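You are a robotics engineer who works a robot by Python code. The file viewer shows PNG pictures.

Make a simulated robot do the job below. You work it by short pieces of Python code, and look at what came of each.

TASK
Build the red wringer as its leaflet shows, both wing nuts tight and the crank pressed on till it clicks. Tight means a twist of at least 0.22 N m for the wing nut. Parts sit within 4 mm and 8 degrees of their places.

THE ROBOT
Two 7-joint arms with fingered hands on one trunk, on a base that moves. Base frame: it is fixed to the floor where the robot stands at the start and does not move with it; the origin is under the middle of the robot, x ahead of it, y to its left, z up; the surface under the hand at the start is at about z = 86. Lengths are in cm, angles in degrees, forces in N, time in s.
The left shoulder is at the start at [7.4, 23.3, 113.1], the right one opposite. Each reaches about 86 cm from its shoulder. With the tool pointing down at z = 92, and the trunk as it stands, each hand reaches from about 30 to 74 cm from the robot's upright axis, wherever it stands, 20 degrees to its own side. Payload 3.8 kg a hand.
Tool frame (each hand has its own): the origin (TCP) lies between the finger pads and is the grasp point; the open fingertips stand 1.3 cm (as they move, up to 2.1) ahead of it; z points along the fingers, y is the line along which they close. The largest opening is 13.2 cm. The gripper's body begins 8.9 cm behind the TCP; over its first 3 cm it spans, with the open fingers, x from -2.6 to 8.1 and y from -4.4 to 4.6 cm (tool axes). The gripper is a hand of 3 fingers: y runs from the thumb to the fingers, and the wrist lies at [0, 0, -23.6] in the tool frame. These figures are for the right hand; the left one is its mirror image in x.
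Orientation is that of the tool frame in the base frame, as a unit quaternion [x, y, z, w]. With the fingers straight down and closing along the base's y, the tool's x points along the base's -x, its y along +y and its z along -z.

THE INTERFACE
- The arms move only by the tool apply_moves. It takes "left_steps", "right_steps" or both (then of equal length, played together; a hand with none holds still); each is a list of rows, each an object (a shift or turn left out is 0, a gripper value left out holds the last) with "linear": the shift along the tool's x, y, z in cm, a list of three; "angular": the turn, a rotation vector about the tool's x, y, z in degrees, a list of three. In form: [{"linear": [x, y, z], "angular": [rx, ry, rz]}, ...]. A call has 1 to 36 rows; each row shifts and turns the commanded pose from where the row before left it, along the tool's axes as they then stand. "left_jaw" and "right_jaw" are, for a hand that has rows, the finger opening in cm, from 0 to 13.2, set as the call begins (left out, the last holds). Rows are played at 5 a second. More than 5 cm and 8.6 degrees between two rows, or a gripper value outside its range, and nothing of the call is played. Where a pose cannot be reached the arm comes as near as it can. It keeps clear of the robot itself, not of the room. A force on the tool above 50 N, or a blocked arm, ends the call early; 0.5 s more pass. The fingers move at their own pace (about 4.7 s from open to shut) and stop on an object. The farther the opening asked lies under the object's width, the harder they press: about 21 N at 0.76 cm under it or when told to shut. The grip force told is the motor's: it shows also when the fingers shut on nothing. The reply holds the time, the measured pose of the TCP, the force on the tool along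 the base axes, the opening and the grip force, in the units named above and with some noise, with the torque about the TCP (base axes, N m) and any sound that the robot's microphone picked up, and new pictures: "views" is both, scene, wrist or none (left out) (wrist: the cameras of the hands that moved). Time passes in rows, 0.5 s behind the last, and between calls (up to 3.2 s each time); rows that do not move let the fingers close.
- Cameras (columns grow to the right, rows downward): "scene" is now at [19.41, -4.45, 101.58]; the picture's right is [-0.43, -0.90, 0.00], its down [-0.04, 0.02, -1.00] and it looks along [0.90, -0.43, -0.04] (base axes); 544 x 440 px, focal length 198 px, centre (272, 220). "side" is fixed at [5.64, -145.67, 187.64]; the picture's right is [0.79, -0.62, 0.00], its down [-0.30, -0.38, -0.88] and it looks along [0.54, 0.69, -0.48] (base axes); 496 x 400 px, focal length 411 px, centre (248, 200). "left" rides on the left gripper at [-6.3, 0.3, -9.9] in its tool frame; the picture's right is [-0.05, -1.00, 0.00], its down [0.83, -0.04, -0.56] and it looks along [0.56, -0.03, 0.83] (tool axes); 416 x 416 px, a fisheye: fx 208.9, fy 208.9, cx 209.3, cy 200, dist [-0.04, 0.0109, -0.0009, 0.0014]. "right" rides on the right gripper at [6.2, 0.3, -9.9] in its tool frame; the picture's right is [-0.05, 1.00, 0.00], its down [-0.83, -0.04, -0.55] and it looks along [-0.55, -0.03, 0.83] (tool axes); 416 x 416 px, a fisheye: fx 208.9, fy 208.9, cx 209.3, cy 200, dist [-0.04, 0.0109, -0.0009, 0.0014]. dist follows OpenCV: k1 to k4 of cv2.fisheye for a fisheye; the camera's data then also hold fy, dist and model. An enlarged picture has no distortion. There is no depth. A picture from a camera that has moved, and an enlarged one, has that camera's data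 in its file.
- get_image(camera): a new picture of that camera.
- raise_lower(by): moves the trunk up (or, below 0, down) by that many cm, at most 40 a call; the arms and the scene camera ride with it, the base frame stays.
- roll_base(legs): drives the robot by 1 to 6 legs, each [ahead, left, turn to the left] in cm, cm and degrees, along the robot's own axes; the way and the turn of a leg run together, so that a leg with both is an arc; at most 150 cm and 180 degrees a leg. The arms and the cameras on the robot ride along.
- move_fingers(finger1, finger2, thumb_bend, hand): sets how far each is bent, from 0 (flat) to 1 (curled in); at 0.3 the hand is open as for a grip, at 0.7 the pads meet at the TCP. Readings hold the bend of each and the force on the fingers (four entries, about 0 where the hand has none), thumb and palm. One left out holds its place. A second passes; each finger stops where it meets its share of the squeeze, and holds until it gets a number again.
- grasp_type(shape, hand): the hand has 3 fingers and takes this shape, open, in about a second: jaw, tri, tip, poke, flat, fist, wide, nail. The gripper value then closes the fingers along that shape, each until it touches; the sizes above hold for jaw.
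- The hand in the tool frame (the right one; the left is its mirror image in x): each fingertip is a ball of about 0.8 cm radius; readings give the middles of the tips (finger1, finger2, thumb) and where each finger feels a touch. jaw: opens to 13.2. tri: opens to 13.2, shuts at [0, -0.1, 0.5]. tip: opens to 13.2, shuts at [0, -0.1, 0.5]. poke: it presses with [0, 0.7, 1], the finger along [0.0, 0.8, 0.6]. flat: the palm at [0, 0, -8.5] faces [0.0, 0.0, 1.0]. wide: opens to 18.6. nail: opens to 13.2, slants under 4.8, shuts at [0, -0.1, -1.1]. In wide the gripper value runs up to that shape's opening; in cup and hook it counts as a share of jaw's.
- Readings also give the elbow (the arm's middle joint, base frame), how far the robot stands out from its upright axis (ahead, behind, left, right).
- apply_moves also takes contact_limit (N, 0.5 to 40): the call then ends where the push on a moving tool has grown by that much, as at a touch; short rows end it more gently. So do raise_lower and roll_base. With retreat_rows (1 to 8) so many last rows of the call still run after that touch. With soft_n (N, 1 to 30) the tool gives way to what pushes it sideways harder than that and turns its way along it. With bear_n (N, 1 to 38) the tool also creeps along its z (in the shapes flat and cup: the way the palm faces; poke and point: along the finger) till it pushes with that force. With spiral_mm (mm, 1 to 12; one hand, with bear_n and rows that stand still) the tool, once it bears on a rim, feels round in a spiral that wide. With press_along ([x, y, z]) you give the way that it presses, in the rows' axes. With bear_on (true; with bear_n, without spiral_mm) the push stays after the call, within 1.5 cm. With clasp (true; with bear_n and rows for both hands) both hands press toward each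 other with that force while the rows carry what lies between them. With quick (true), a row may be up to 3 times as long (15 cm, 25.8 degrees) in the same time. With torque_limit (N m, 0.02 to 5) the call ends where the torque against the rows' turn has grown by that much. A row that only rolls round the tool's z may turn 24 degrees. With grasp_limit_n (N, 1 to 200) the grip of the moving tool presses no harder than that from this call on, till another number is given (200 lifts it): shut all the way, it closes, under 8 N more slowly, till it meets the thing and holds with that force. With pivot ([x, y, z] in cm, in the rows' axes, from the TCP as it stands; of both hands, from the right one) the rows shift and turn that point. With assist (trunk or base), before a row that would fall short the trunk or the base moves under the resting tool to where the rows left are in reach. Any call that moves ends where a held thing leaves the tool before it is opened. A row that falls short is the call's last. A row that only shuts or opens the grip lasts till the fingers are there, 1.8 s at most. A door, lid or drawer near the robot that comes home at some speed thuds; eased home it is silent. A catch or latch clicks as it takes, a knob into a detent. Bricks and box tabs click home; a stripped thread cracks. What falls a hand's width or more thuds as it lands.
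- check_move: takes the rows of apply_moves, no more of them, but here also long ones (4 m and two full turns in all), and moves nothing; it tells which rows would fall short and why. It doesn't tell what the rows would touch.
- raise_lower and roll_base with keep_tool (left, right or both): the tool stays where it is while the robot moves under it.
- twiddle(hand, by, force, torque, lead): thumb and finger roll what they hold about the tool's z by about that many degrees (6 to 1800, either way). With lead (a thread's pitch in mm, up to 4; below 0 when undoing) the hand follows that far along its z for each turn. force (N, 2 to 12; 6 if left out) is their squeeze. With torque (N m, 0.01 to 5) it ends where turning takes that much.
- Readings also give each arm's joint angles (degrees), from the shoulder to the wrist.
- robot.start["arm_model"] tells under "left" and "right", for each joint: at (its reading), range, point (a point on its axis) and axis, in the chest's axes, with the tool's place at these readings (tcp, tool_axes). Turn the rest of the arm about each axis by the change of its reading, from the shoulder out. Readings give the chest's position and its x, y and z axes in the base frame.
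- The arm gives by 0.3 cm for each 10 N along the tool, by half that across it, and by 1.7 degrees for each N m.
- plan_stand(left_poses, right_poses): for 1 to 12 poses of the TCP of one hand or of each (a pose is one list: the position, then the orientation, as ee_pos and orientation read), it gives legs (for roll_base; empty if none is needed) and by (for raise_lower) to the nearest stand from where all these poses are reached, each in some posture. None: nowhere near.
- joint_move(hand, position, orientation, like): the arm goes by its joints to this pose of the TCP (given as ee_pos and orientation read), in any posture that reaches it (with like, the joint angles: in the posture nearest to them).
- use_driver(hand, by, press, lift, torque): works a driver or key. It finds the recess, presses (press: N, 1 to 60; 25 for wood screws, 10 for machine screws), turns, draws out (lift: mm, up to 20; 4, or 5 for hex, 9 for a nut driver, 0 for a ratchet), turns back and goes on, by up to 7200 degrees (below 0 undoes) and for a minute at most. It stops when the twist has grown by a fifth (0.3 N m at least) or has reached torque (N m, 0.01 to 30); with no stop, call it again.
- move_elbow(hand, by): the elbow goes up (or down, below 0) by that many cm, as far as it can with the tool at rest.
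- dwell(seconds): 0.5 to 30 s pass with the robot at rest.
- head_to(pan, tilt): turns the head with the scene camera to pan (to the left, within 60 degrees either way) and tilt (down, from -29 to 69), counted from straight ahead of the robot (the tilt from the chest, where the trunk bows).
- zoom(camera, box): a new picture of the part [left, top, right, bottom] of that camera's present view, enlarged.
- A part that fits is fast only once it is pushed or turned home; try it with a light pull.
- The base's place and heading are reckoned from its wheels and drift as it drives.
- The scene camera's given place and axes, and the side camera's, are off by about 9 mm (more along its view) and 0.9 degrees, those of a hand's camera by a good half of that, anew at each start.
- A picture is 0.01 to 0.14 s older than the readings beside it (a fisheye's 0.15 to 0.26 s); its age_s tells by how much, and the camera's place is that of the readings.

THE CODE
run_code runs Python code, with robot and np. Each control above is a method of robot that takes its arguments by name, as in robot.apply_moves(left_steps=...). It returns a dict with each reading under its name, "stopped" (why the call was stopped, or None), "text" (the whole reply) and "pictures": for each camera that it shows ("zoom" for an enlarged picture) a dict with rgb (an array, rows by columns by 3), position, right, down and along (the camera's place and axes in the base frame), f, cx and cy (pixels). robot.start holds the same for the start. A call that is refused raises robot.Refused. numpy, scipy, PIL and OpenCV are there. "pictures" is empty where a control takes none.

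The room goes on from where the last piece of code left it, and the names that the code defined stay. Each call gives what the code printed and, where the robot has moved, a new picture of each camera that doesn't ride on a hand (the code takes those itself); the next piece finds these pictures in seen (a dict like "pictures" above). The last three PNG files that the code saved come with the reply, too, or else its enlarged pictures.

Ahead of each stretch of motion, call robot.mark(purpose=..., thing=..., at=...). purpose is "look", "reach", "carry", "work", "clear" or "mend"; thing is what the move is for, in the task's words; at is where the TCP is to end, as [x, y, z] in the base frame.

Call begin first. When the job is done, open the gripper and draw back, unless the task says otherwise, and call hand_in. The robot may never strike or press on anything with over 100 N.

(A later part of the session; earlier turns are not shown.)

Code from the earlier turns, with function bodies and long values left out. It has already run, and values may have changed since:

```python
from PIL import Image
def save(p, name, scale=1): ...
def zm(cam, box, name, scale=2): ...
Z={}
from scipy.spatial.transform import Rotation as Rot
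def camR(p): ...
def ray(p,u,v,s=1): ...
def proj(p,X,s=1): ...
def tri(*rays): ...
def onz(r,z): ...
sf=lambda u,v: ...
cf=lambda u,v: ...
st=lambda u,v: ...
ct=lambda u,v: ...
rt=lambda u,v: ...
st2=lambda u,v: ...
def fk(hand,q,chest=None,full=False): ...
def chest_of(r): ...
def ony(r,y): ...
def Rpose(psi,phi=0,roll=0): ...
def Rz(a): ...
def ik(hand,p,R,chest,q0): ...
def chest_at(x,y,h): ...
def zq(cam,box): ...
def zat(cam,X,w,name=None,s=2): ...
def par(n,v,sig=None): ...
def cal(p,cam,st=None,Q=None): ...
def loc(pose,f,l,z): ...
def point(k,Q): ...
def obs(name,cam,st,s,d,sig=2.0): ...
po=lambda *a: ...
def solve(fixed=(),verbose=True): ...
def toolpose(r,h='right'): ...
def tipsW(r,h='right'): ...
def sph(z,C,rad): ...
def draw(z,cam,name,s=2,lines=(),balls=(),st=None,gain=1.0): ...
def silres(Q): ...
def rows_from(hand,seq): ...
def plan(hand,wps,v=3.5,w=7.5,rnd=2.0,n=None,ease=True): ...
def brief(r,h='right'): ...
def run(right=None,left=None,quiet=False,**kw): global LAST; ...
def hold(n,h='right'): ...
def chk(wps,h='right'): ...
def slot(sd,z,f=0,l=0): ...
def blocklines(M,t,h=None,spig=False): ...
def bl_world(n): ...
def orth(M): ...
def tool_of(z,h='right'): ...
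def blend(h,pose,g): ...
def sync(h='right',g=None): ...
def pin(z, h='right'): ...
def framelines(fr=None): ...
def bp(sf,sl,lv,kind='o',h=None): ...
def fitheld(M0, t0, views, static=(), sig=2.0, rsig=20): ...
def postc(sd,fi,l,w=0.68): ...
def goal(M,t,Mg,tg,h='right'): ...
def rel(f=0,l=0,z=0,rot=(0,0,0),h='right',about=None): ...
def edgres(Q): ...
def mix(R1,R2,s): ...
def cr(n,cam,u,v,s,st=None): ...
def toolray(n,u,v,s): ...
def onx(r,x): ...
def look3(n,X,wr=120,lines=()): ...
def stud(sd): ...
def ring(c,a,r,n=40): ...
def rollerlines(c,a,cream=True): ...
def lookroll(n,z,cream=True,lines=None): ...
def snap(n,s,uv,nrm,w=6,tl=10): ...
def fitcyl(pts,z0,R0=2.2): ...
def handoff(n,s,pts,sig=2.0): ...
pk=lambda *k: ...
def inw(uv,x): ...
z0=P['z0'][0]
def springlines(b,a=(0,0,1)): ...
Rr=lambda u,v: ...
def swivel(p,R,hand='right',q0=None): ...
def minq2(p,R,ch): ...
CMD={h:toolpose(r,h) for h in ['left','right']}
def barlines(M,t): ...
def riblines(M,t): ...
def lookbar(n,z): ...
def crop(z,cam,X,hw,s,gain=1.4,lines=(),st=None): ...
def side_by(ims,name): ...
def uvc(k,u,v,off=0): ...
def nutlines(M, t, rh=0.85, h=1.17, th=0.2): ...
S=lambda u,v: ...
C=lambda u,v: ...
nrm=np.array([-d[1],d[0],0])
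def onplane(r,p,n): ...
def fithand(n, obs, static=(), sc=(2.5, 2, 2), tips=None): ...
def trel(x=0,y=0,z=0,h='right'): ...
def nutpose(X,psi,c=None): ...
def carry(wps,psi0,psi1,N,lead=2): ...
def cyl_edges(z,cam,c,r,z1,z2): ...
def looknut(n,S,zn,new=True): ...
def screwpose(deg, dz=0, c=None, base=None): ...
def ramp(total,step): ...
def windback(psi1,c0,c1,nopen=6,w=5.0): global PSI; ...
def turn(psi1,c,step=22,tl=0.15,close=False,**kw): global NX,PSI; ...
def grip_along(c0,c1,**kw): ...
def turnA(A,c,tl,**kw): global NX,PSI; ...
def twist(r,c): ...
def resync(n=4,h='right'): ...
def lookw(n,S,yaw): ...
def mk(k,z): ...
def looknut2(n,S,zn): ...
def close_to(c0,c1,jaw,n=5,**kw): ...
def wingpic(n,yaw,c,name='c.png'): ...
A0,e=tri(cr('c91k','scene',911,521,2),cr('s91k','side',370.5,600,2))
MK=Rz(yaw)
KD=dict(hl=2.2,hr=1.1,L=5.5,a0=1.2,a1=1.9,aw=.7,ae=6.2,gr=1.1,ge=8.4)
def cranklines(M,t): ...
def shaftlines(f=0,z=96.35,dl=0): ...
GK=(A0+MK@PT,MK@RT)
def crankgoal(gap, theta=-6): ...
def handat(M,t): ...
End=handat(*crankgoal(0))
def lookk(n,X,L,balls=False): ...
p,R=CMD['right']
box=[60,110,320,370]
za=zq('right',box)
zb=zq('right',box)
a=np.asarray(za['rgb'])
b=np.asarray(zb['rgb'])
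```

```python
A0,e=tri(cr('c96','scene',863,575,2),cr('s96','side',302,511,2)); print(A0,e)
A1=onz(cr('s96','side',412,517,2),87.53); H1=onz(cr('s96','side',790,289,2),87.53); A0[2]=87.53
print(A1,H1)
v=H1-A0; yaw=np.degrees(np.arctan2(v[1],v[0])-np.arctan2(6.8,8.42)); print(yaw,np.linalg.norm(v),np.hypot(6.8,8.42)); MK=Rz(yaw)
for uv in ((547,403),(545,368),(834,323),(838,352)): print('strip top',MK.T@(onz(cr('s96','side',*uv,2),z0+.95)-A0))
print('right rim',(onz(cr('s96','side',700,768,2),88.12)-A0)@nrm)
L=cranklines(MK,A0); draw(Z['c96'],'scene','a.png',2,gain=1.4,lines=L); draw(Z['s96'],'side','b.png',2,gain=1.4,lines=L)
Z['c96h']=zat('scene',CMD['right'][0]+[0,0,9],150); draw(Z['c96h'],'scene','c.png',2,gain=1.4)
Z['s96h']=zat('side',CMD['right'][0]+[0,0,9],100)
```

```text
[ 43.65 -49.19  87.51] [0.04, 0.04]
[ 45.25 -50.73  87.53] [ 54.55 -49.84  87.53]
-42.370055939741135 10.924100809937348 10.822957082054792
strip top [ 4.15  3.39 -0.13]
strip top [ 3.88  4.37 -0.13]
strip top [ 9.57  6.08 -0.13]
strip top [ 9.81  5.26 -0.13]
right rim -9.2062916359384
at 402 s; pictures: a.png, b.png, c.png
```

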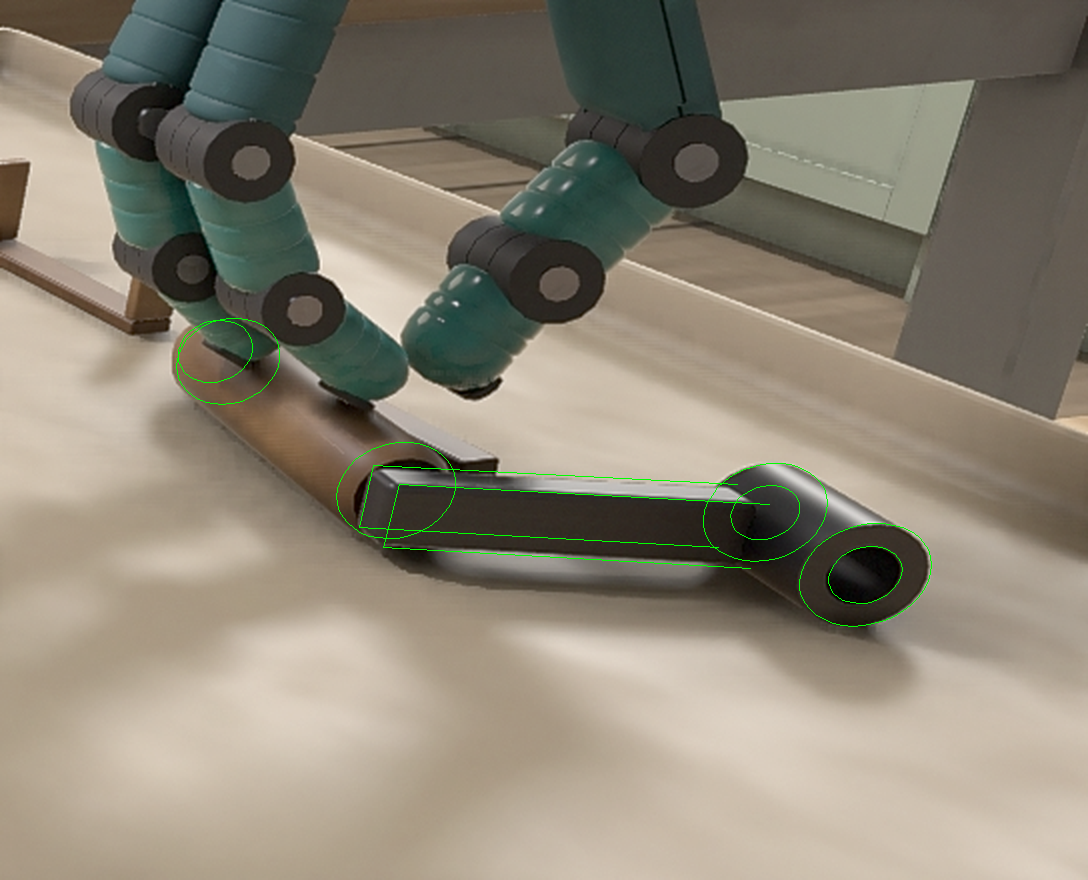

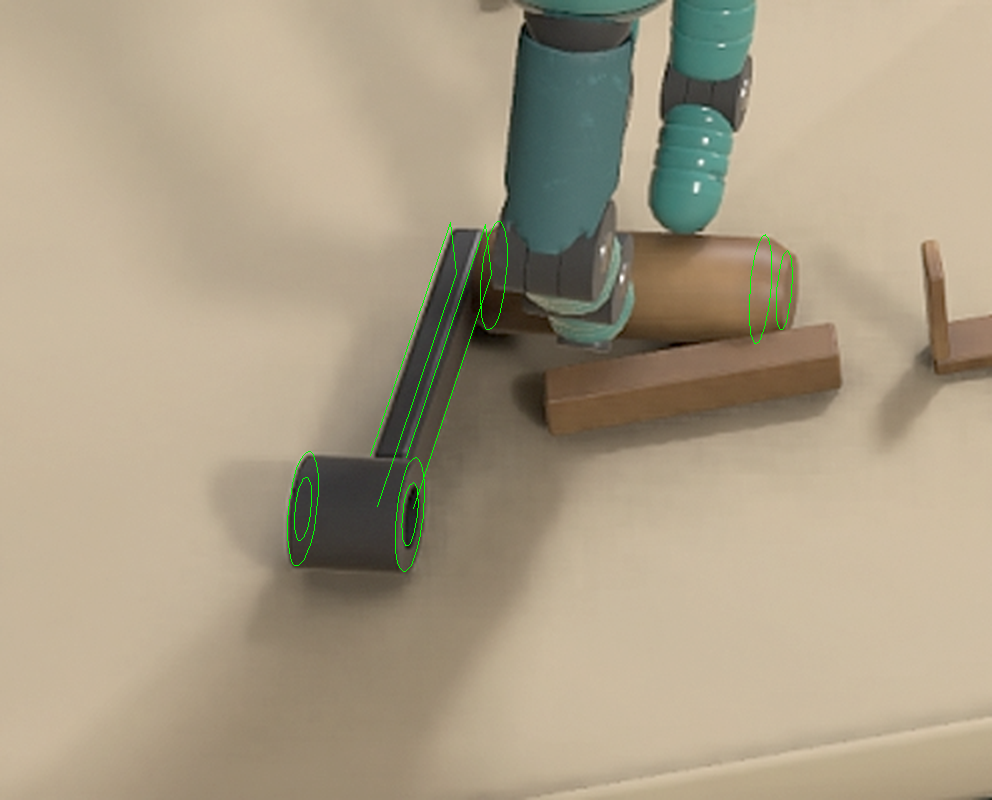

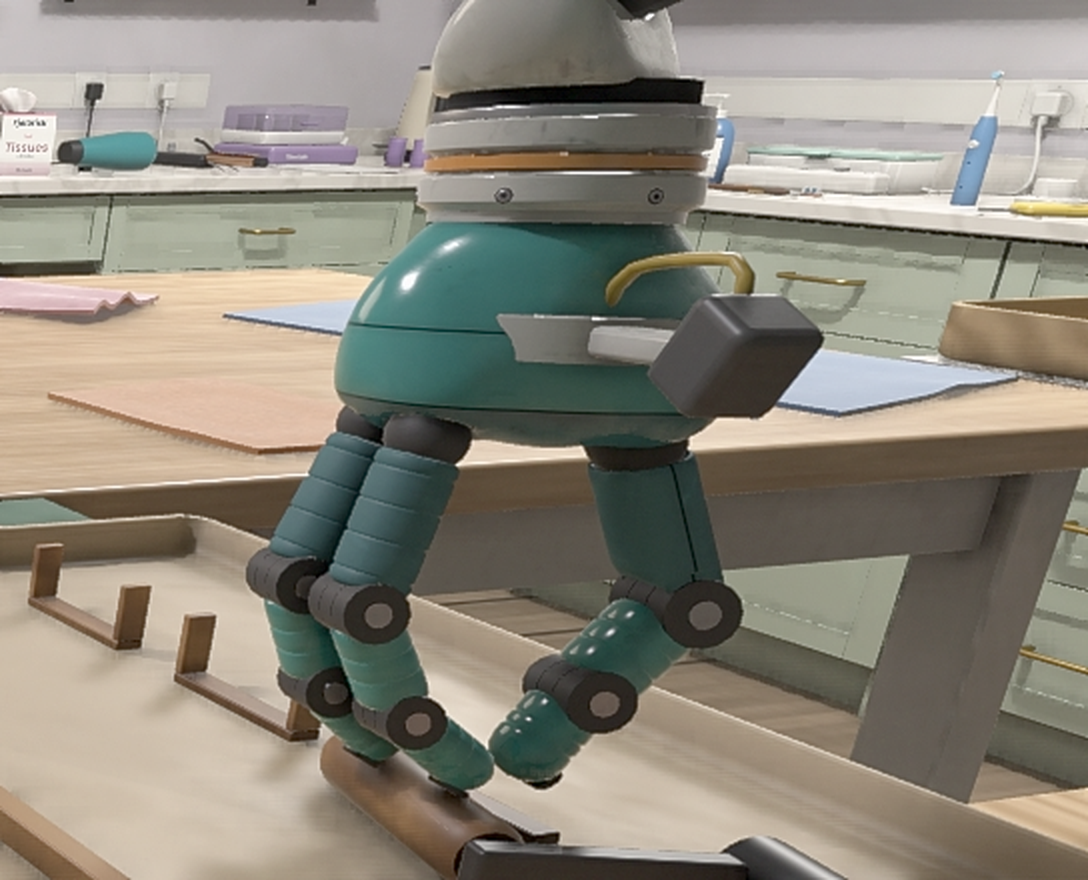

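```python
KD.update(L=6.72,ge=8.55,ae=7.47); yaw=-42.9; MK=Rz(yaw); A0=np.array([43.67,-49.21,87.53])
def gripk(g,ph,ro):
    g,ph=np.radians(g),np.radians(ph)
    y_=np.array([np.sin(g),np.cos(g),0]); z_0=np.array([0,0,-1.]); x_0=np.cross(y_,z_0)
    R=np.c_[np.cos(ph)*x_0-np.sin(ph)*z_0,y_,np.cos(ph)*z_0+np.sin(ph)*x_0]
    return R@Rot.from_rotvec([-np.radians(ro),0,0]).as_matrix()
RT=gripk(8.6,6,1.5); PT=np.array([2.02,3.4,0.42]); GK=(A0+MK@PT,MK@RT)
print([PT+RT@np.array(t) for t in ([1.2,4.75,.5],[-1.2,5.3,.5],[0,-5.2,.37])])
p,R=CMD['right']; End=handat(*crankgoal(0,-20)); Pre=handat(*crankgoal(6,-20))
Hk=(GK[0]+[0.05,-0.05,2.6],GK[1])
chk([(p+[0,0,1.4],R),Hk,GK,(GK[0]+[2,1,6],GK[1]),((57,-41,99),Rpose(-130)),((63,-35,100),Rpose(-40)),Pre,End])
robot.mark(purpose='mend',thing='crank',at=list(GK[0]))
s_=[(p+[0,0,1.1],R)]; CMD['right']=s_[0]; s_+=plan('right',[(Hk[0]+[0,0,.5],Hk[1])],n=11)+[Hk]*4; CMD['right']=(p,R)
r=run(right=s_,right_jaw=10.2); sync()
lookk('97',GK[0]+[0,0,1],cranklines(MK,A0),balls=True)
```

```text
[array([1.51, 8.29, 0.17]), array([ 3.96,  8.48, -0.06]), array([ 1.19, -1.72, -0.08])]
every row is in reach
right fingertips at the last pose, as now bent (base frame): [[74.9, -16.0, 94.8], [74.7, -18.5, 94.4], [72.3, -16.1, 95.6]]
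t 407.5 stop: None | pos [ 47.45 -48.15  90.47] err [-0.06 -0.01 -0.08] [-0.17  0.01  0.3 ] F [0.3, -0.5, 0.1] M [-0.02, -0.04, -0.02] w 10.11 gf 0.2 ff [0.0, 0.0, 0.1, 0.0, 0.0, 0.1]
   tips [[1.19, 5.94, 0.49], [-1.17, 5.8, 0.48], [-0.09, -5.97, 0.47]] q [84.5, 131.3, -113.9, 110.6, -71.6, 59.9, 136.6] elb [23.52, -46.7, 129.47] chest [19.45, 6.23, 118.27]
   > left_mean force: [-0.18, -0.01, 0.12]
   > right_mean force: [-0.31, 0.14, -0.16]
   > right joints allow a turn about the tool's z of: [30.0, -310.0]
sync [ 47.49 -48.15  90.52] meas-cmd [-0.06 -0.02 -0.1 ] [-0.2   0.08  0.23]
at 408 s; pictures: scene, side, a.png, b.png, c.png
```

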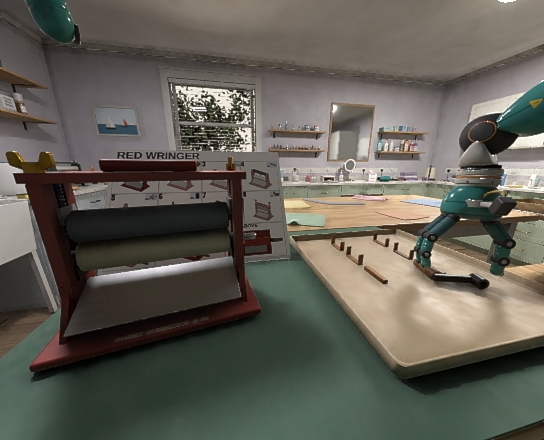

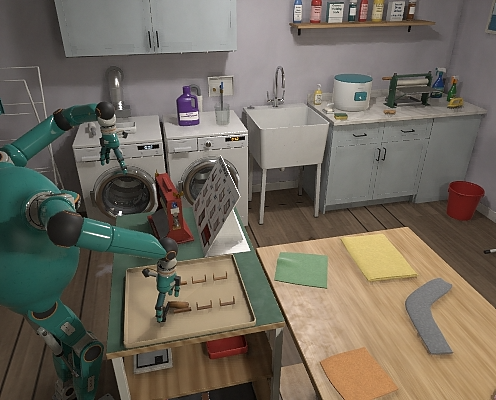

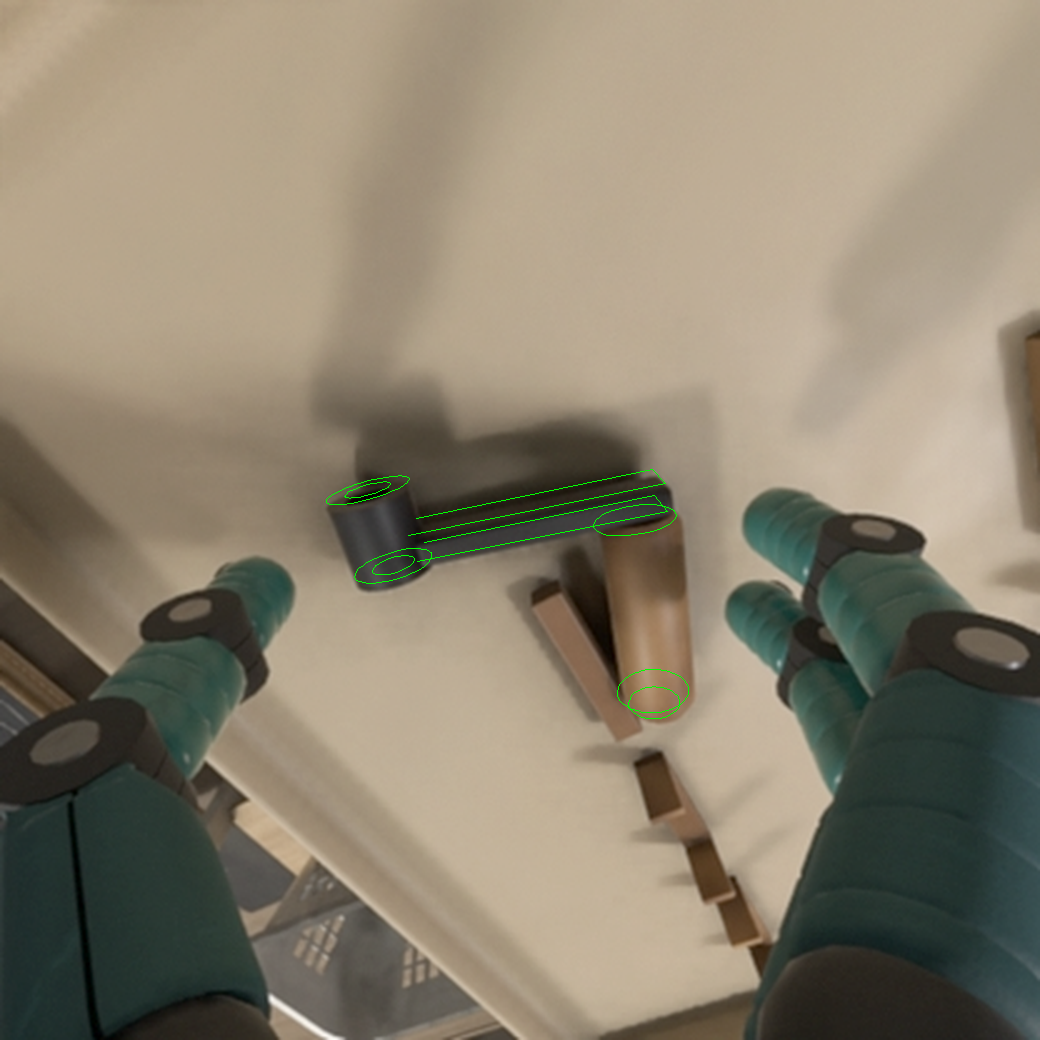

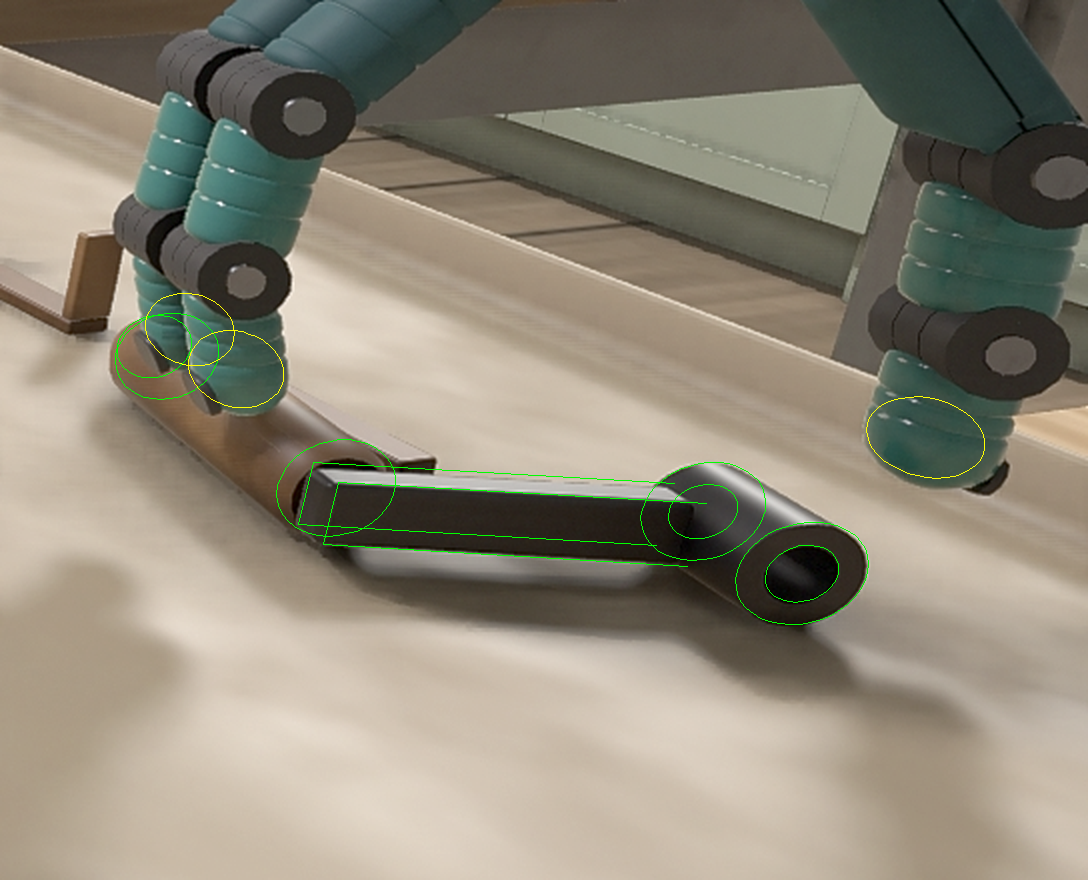

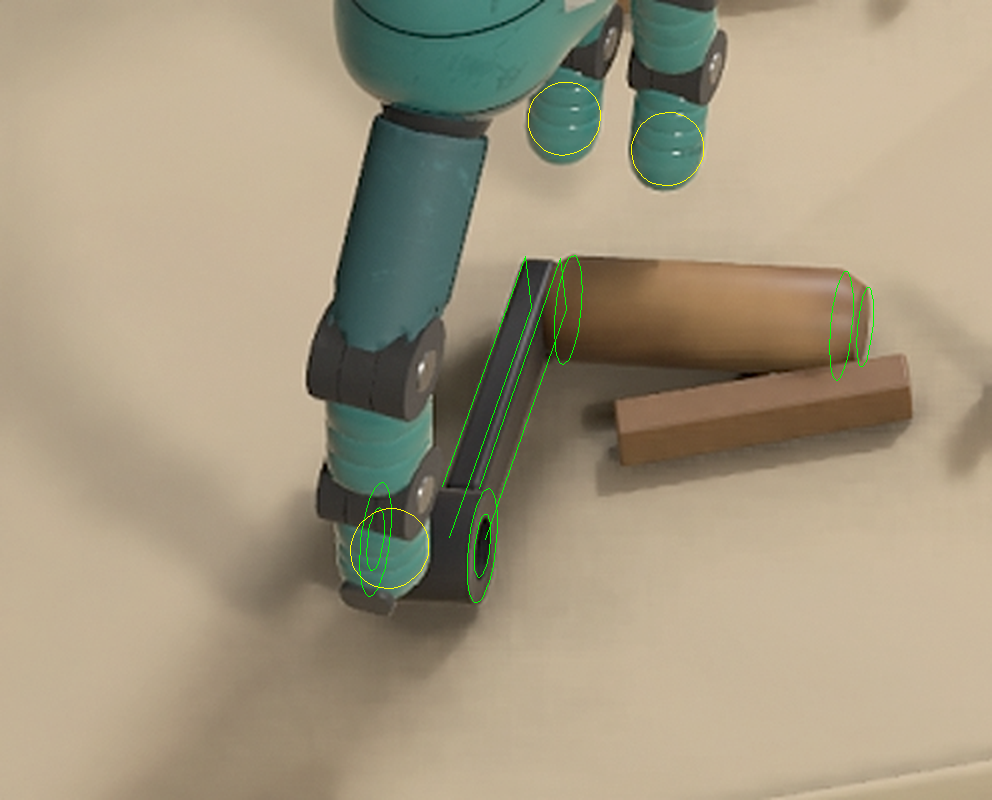

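```python
o=fithand('97',[('s',2,(381,556)),('s',0,(562,127)),('s',1,(666,154)),('c',2,(933,443)),('c',0,(238,373))],[(A0,(369,495))])
p,R=CMD['right']; T=GK[0]-o-[0,0,.04]; d=T-p; print(d)
s_=[(p+np.r_[d[:2]*min(1,(i+1)/2),d[2]*k],R) for i,k in enumerate((.2,.45,.68,.84,.93,.98,1,1))]
r=run(right=s_,contact_limit=2.0)
if r['stopped']: CMD['right']=(np.array([*T[:2],CMD['right'][0][2]]),R)
sync(); lookk('98',GK[0],(),balls=True)
```

```text
hand off [-0.1   0.01 -0.09 -0.    0.   -0.23] res [ 1.24 -0.68  0.06 -1.03 -0.29  0.23 -0.18  0.63  0.72  0.72  0.66 -0.28]
[ 0.07  0.04 -2.52]
t 409.8 stop: stopped in row 8 (right hand): the force on the tool changed by as much as was asked; the commanded pose now lies on the row's line, as far along as the tool got | pos [ 47.5  -48.    87.97] err [0. 0. 0.] [0. 0. 0.] F [-0.3, 1.1, 0.1] M [0.01, 0.03, 0.0] w 10.14 gf 0.1 ff [0.0, 0.1, 0.0, 0.0, 0.1, 0.0]
   tips [[1.19, 5.94, 0.49], [-1.17, 5.8, 0.48], [0.05, -5.98, 0.41]] q [85.4, 128.5, -119.0, 109.5, -72.3, 55.3, 136.8] elb [24.68, -47.21, 129.2] chest [19.5, 6.24, 118.24]
   > right joints allow a turn about the tool's z of: [30.0, -310.0]
   > stopped in row 8 (right hand): the force on the tool changed by as much as was asked; the commanded pose now lies on the row's line, as far along as the tool got
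sync [ 47.5  -48.05  87.88] meas-cmd [-0.07  0.06 -0.09] [-0.17  0.15  0.14]
at 410 s; pictures: scene, side, a.png, b.png, c.png
```

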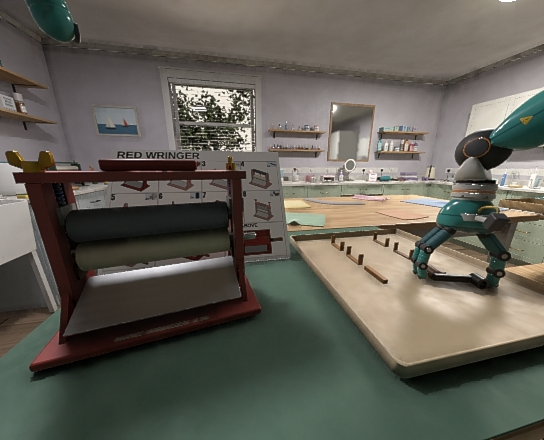

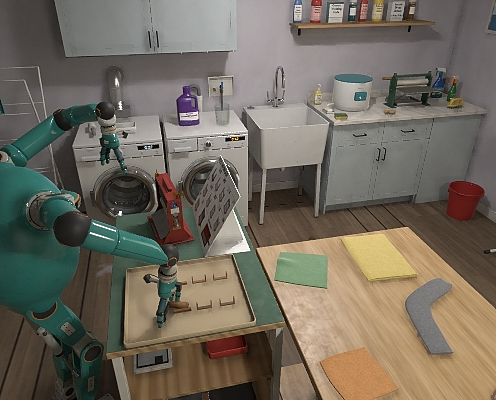

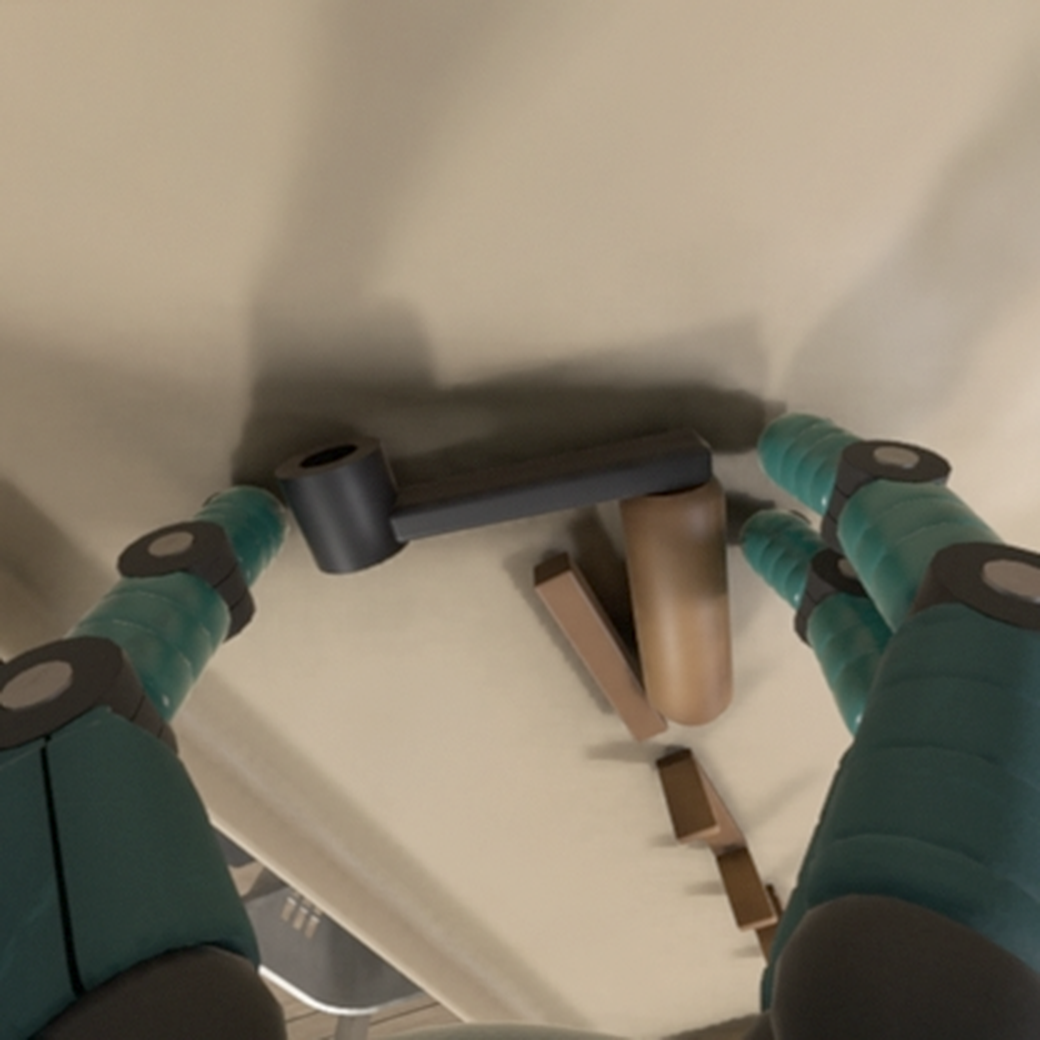

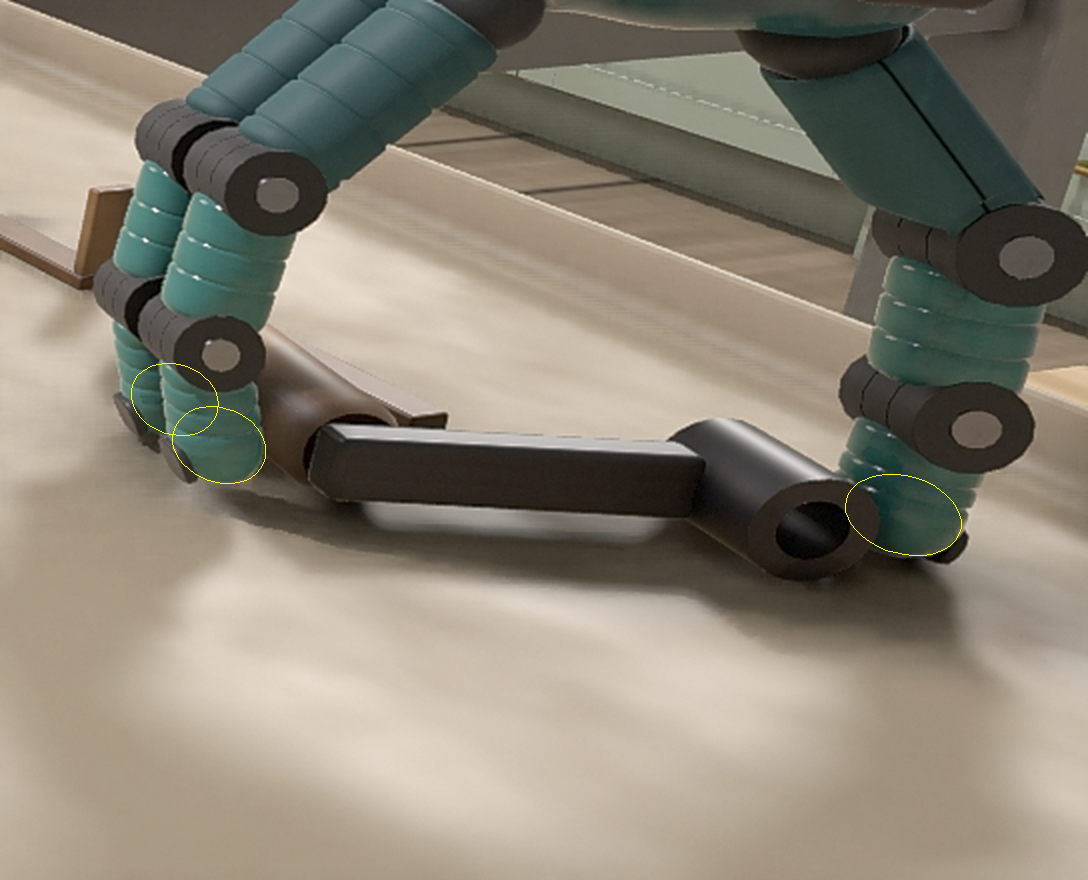

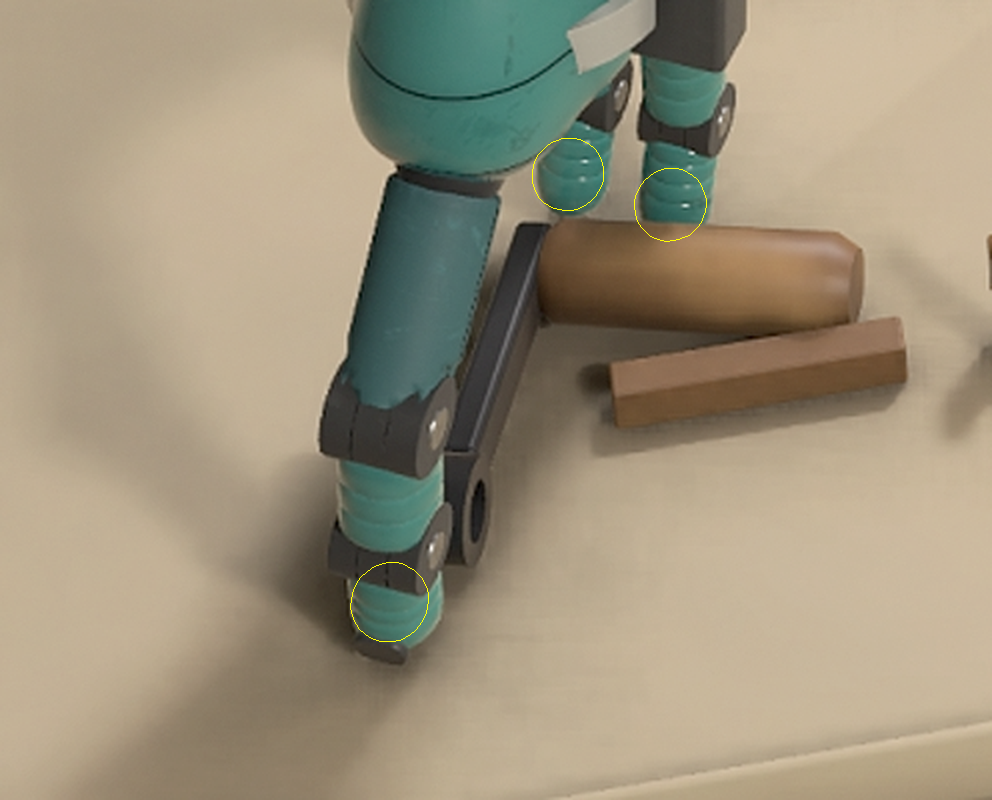

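```python
r=run(right=hold(1),right_jaw=0)
T_=np.array(r['right_fingertips']); print([np.array(c)-t if not isinstance(c,str) and c is not None else None for c,t in zip(r['right_touch'],T_)] if isinstance(r['right_touch'],list) else r['right_touch'])
lookk('99',GK[0],cranklines(MK,A0))
```

```text
t 411.6 stop: None | pos [ 47.51 -47.99  87.97] err [0.01 0.06 0.09] [ 0.06 -0.16  0.08] F [-0.7, 0.3, -0.6] M [0.03, 0.01, 0.07] w 8.14 gf 21.1 ff [9.6, 10.0, 0.0, 0.0, 19.6, 0.0]
   tips [[1.18, 4.43, 0.47], [-1.21, 5.09, 0.54], [-0.04, -5.34, 0.33]] q [85.5, 128.5, -119.0, 109.5, -72.3, 55.3, 136.8] elb [24.68, -47.21, 129.2] chest [19.5, 6.24, 118.24]
   > left_mean force: [0.0, 0.01, 0.11]
   > right_mean force: [0.2, 0.21, 0.25]
   > right_touch: [[1.03, 3.94, 0.49], [-1.23, 4.52, 0.35], [0.09, -4.72, 0.21]]
   > right joints allow a turn about the tool's z of: [30.0, -310.0]
[array([-0.15, -0.49,  0.02]), array([-0.02, -0.57, -0.19]), array([ 0.13,  0.62, -0.12])]
at 412 s; pictures: scene, side, a.png, b.png, c.png
```

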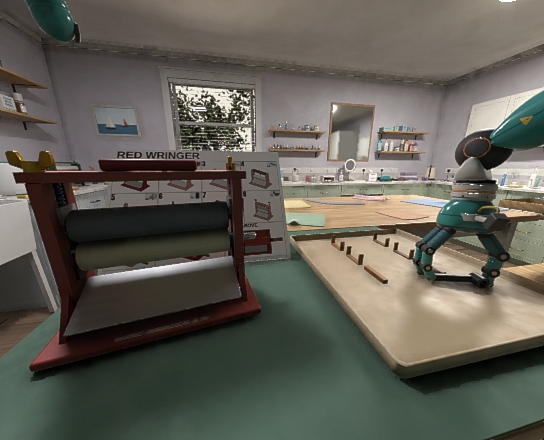

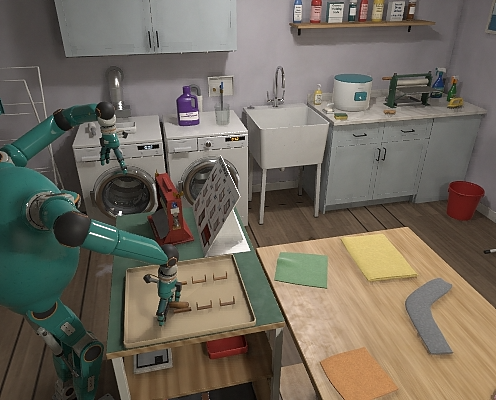

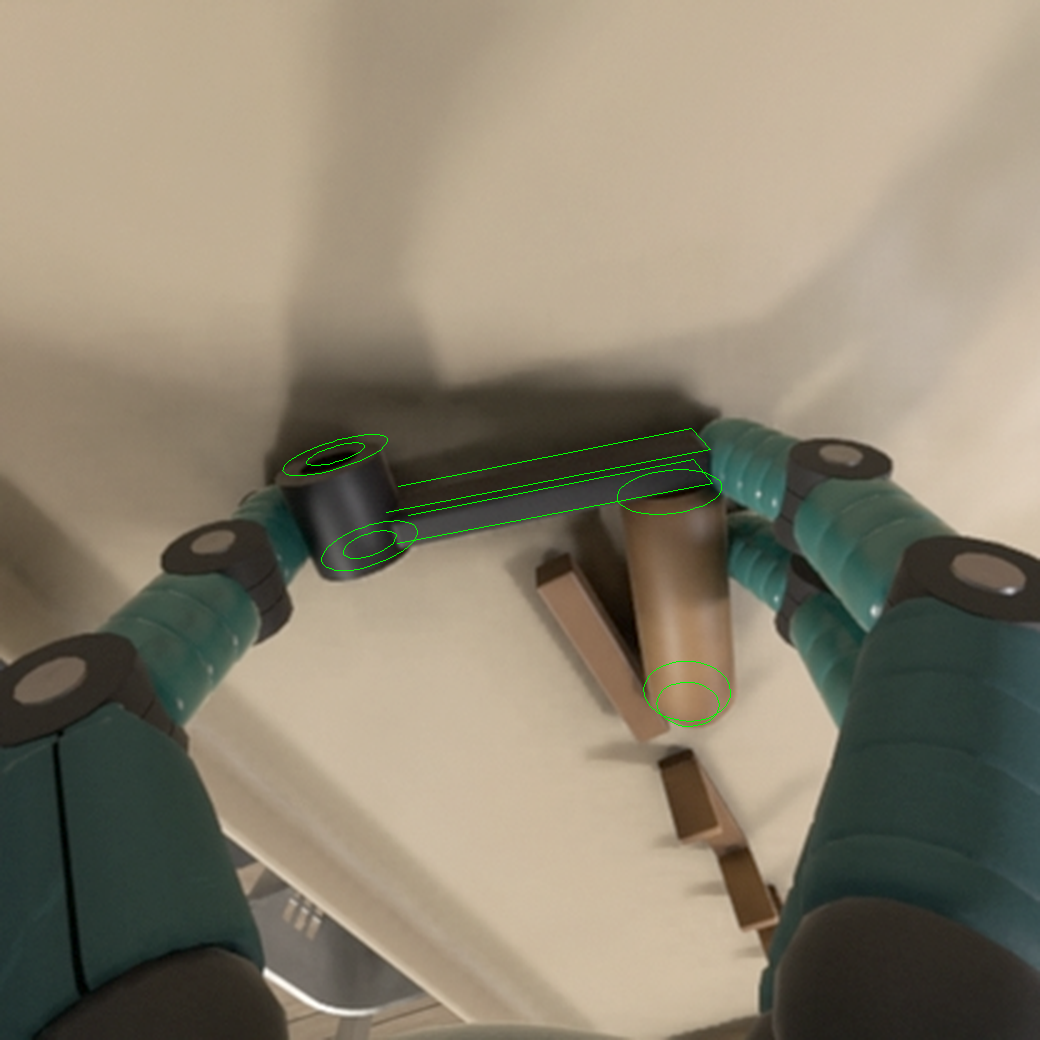

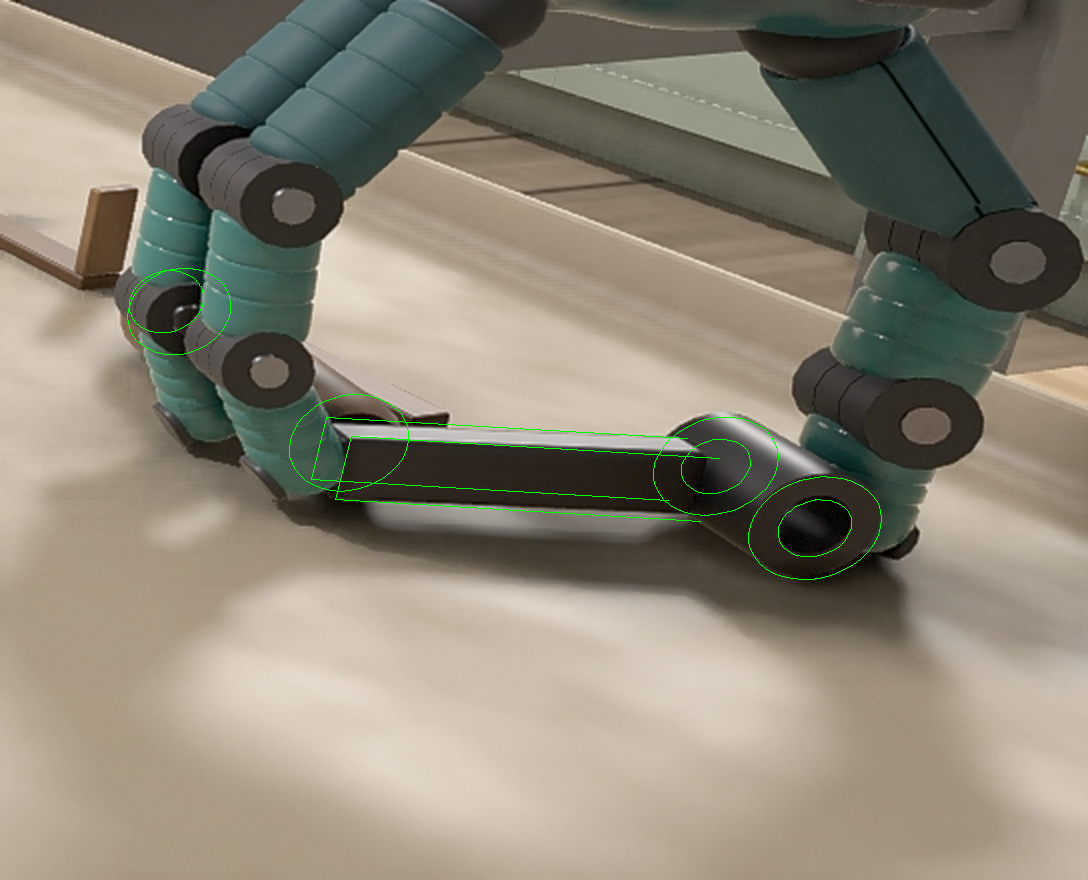

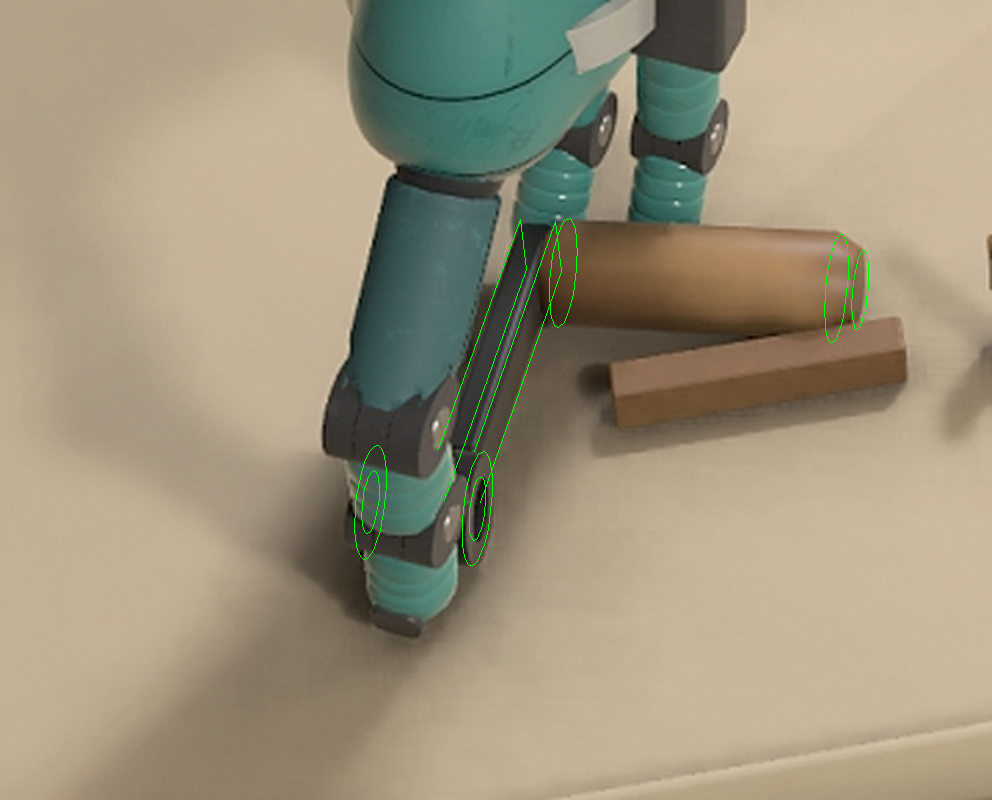

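```python
p,R=CMD['right']; RT=MK.T@R; PT=MK.T@(p+[0.02,0.02,0.03]-A0); print(PT)
End=handat(*crankgoal(0,-20)); robot.mark(purpose='carry',thing='crank',at=list(End[0]))
box=[100,110,310,320]
za=zq('right',box)
r=run(right=[(p+[0,0,z],R) for z in (.3,.9,1.5,1.8,1.8)])
zb=zq('right',box)
a=np.asarray(za['rgb']); b=np.asarray(zb['rgb'])
Image.fromarray((255*(np.dstack([a[...,1],b[...,1],b[...,1]])/255)**.7).astype(np.uint8)).resize((1040,1040),Image.LANCZOS).save('b.png')
```

```text
[2.01 3.48 0.38]
t 412.7 stop: None | pos [ 47.6  -48.09  89.74] err [ 0.1  -0.04  0.06] [ 0.06 -0.16  0.08] F [-0.5, 0.1, -0.5] M [0.0, 0.06, 0.01] w 8.05 gf 21.3 ff [9.7, 10.1, 0.0, 0.0, 20.0, 0.1]
   tips [[1.18, 4.43, 0.47], [-1.21, 5.09, 0.54], [-0.04, -5.34, 0.33]] q [85.2, 130.6, -115.5, 110.2, -71.9, 58.8, 136.7] elb [23.32, -46.86, 129.47] chest [19.5, 6.23, 118.24]
   > right_touch: [[0.94, 4.04, 0.51], [-1.23, 4.59, 0.38], [0.08, -4.71, 0.21]]
   > right joints allow a turn about the tool's z of: [30.0, -310.0]
at 413 s; pictures: scene, side, b.png
```

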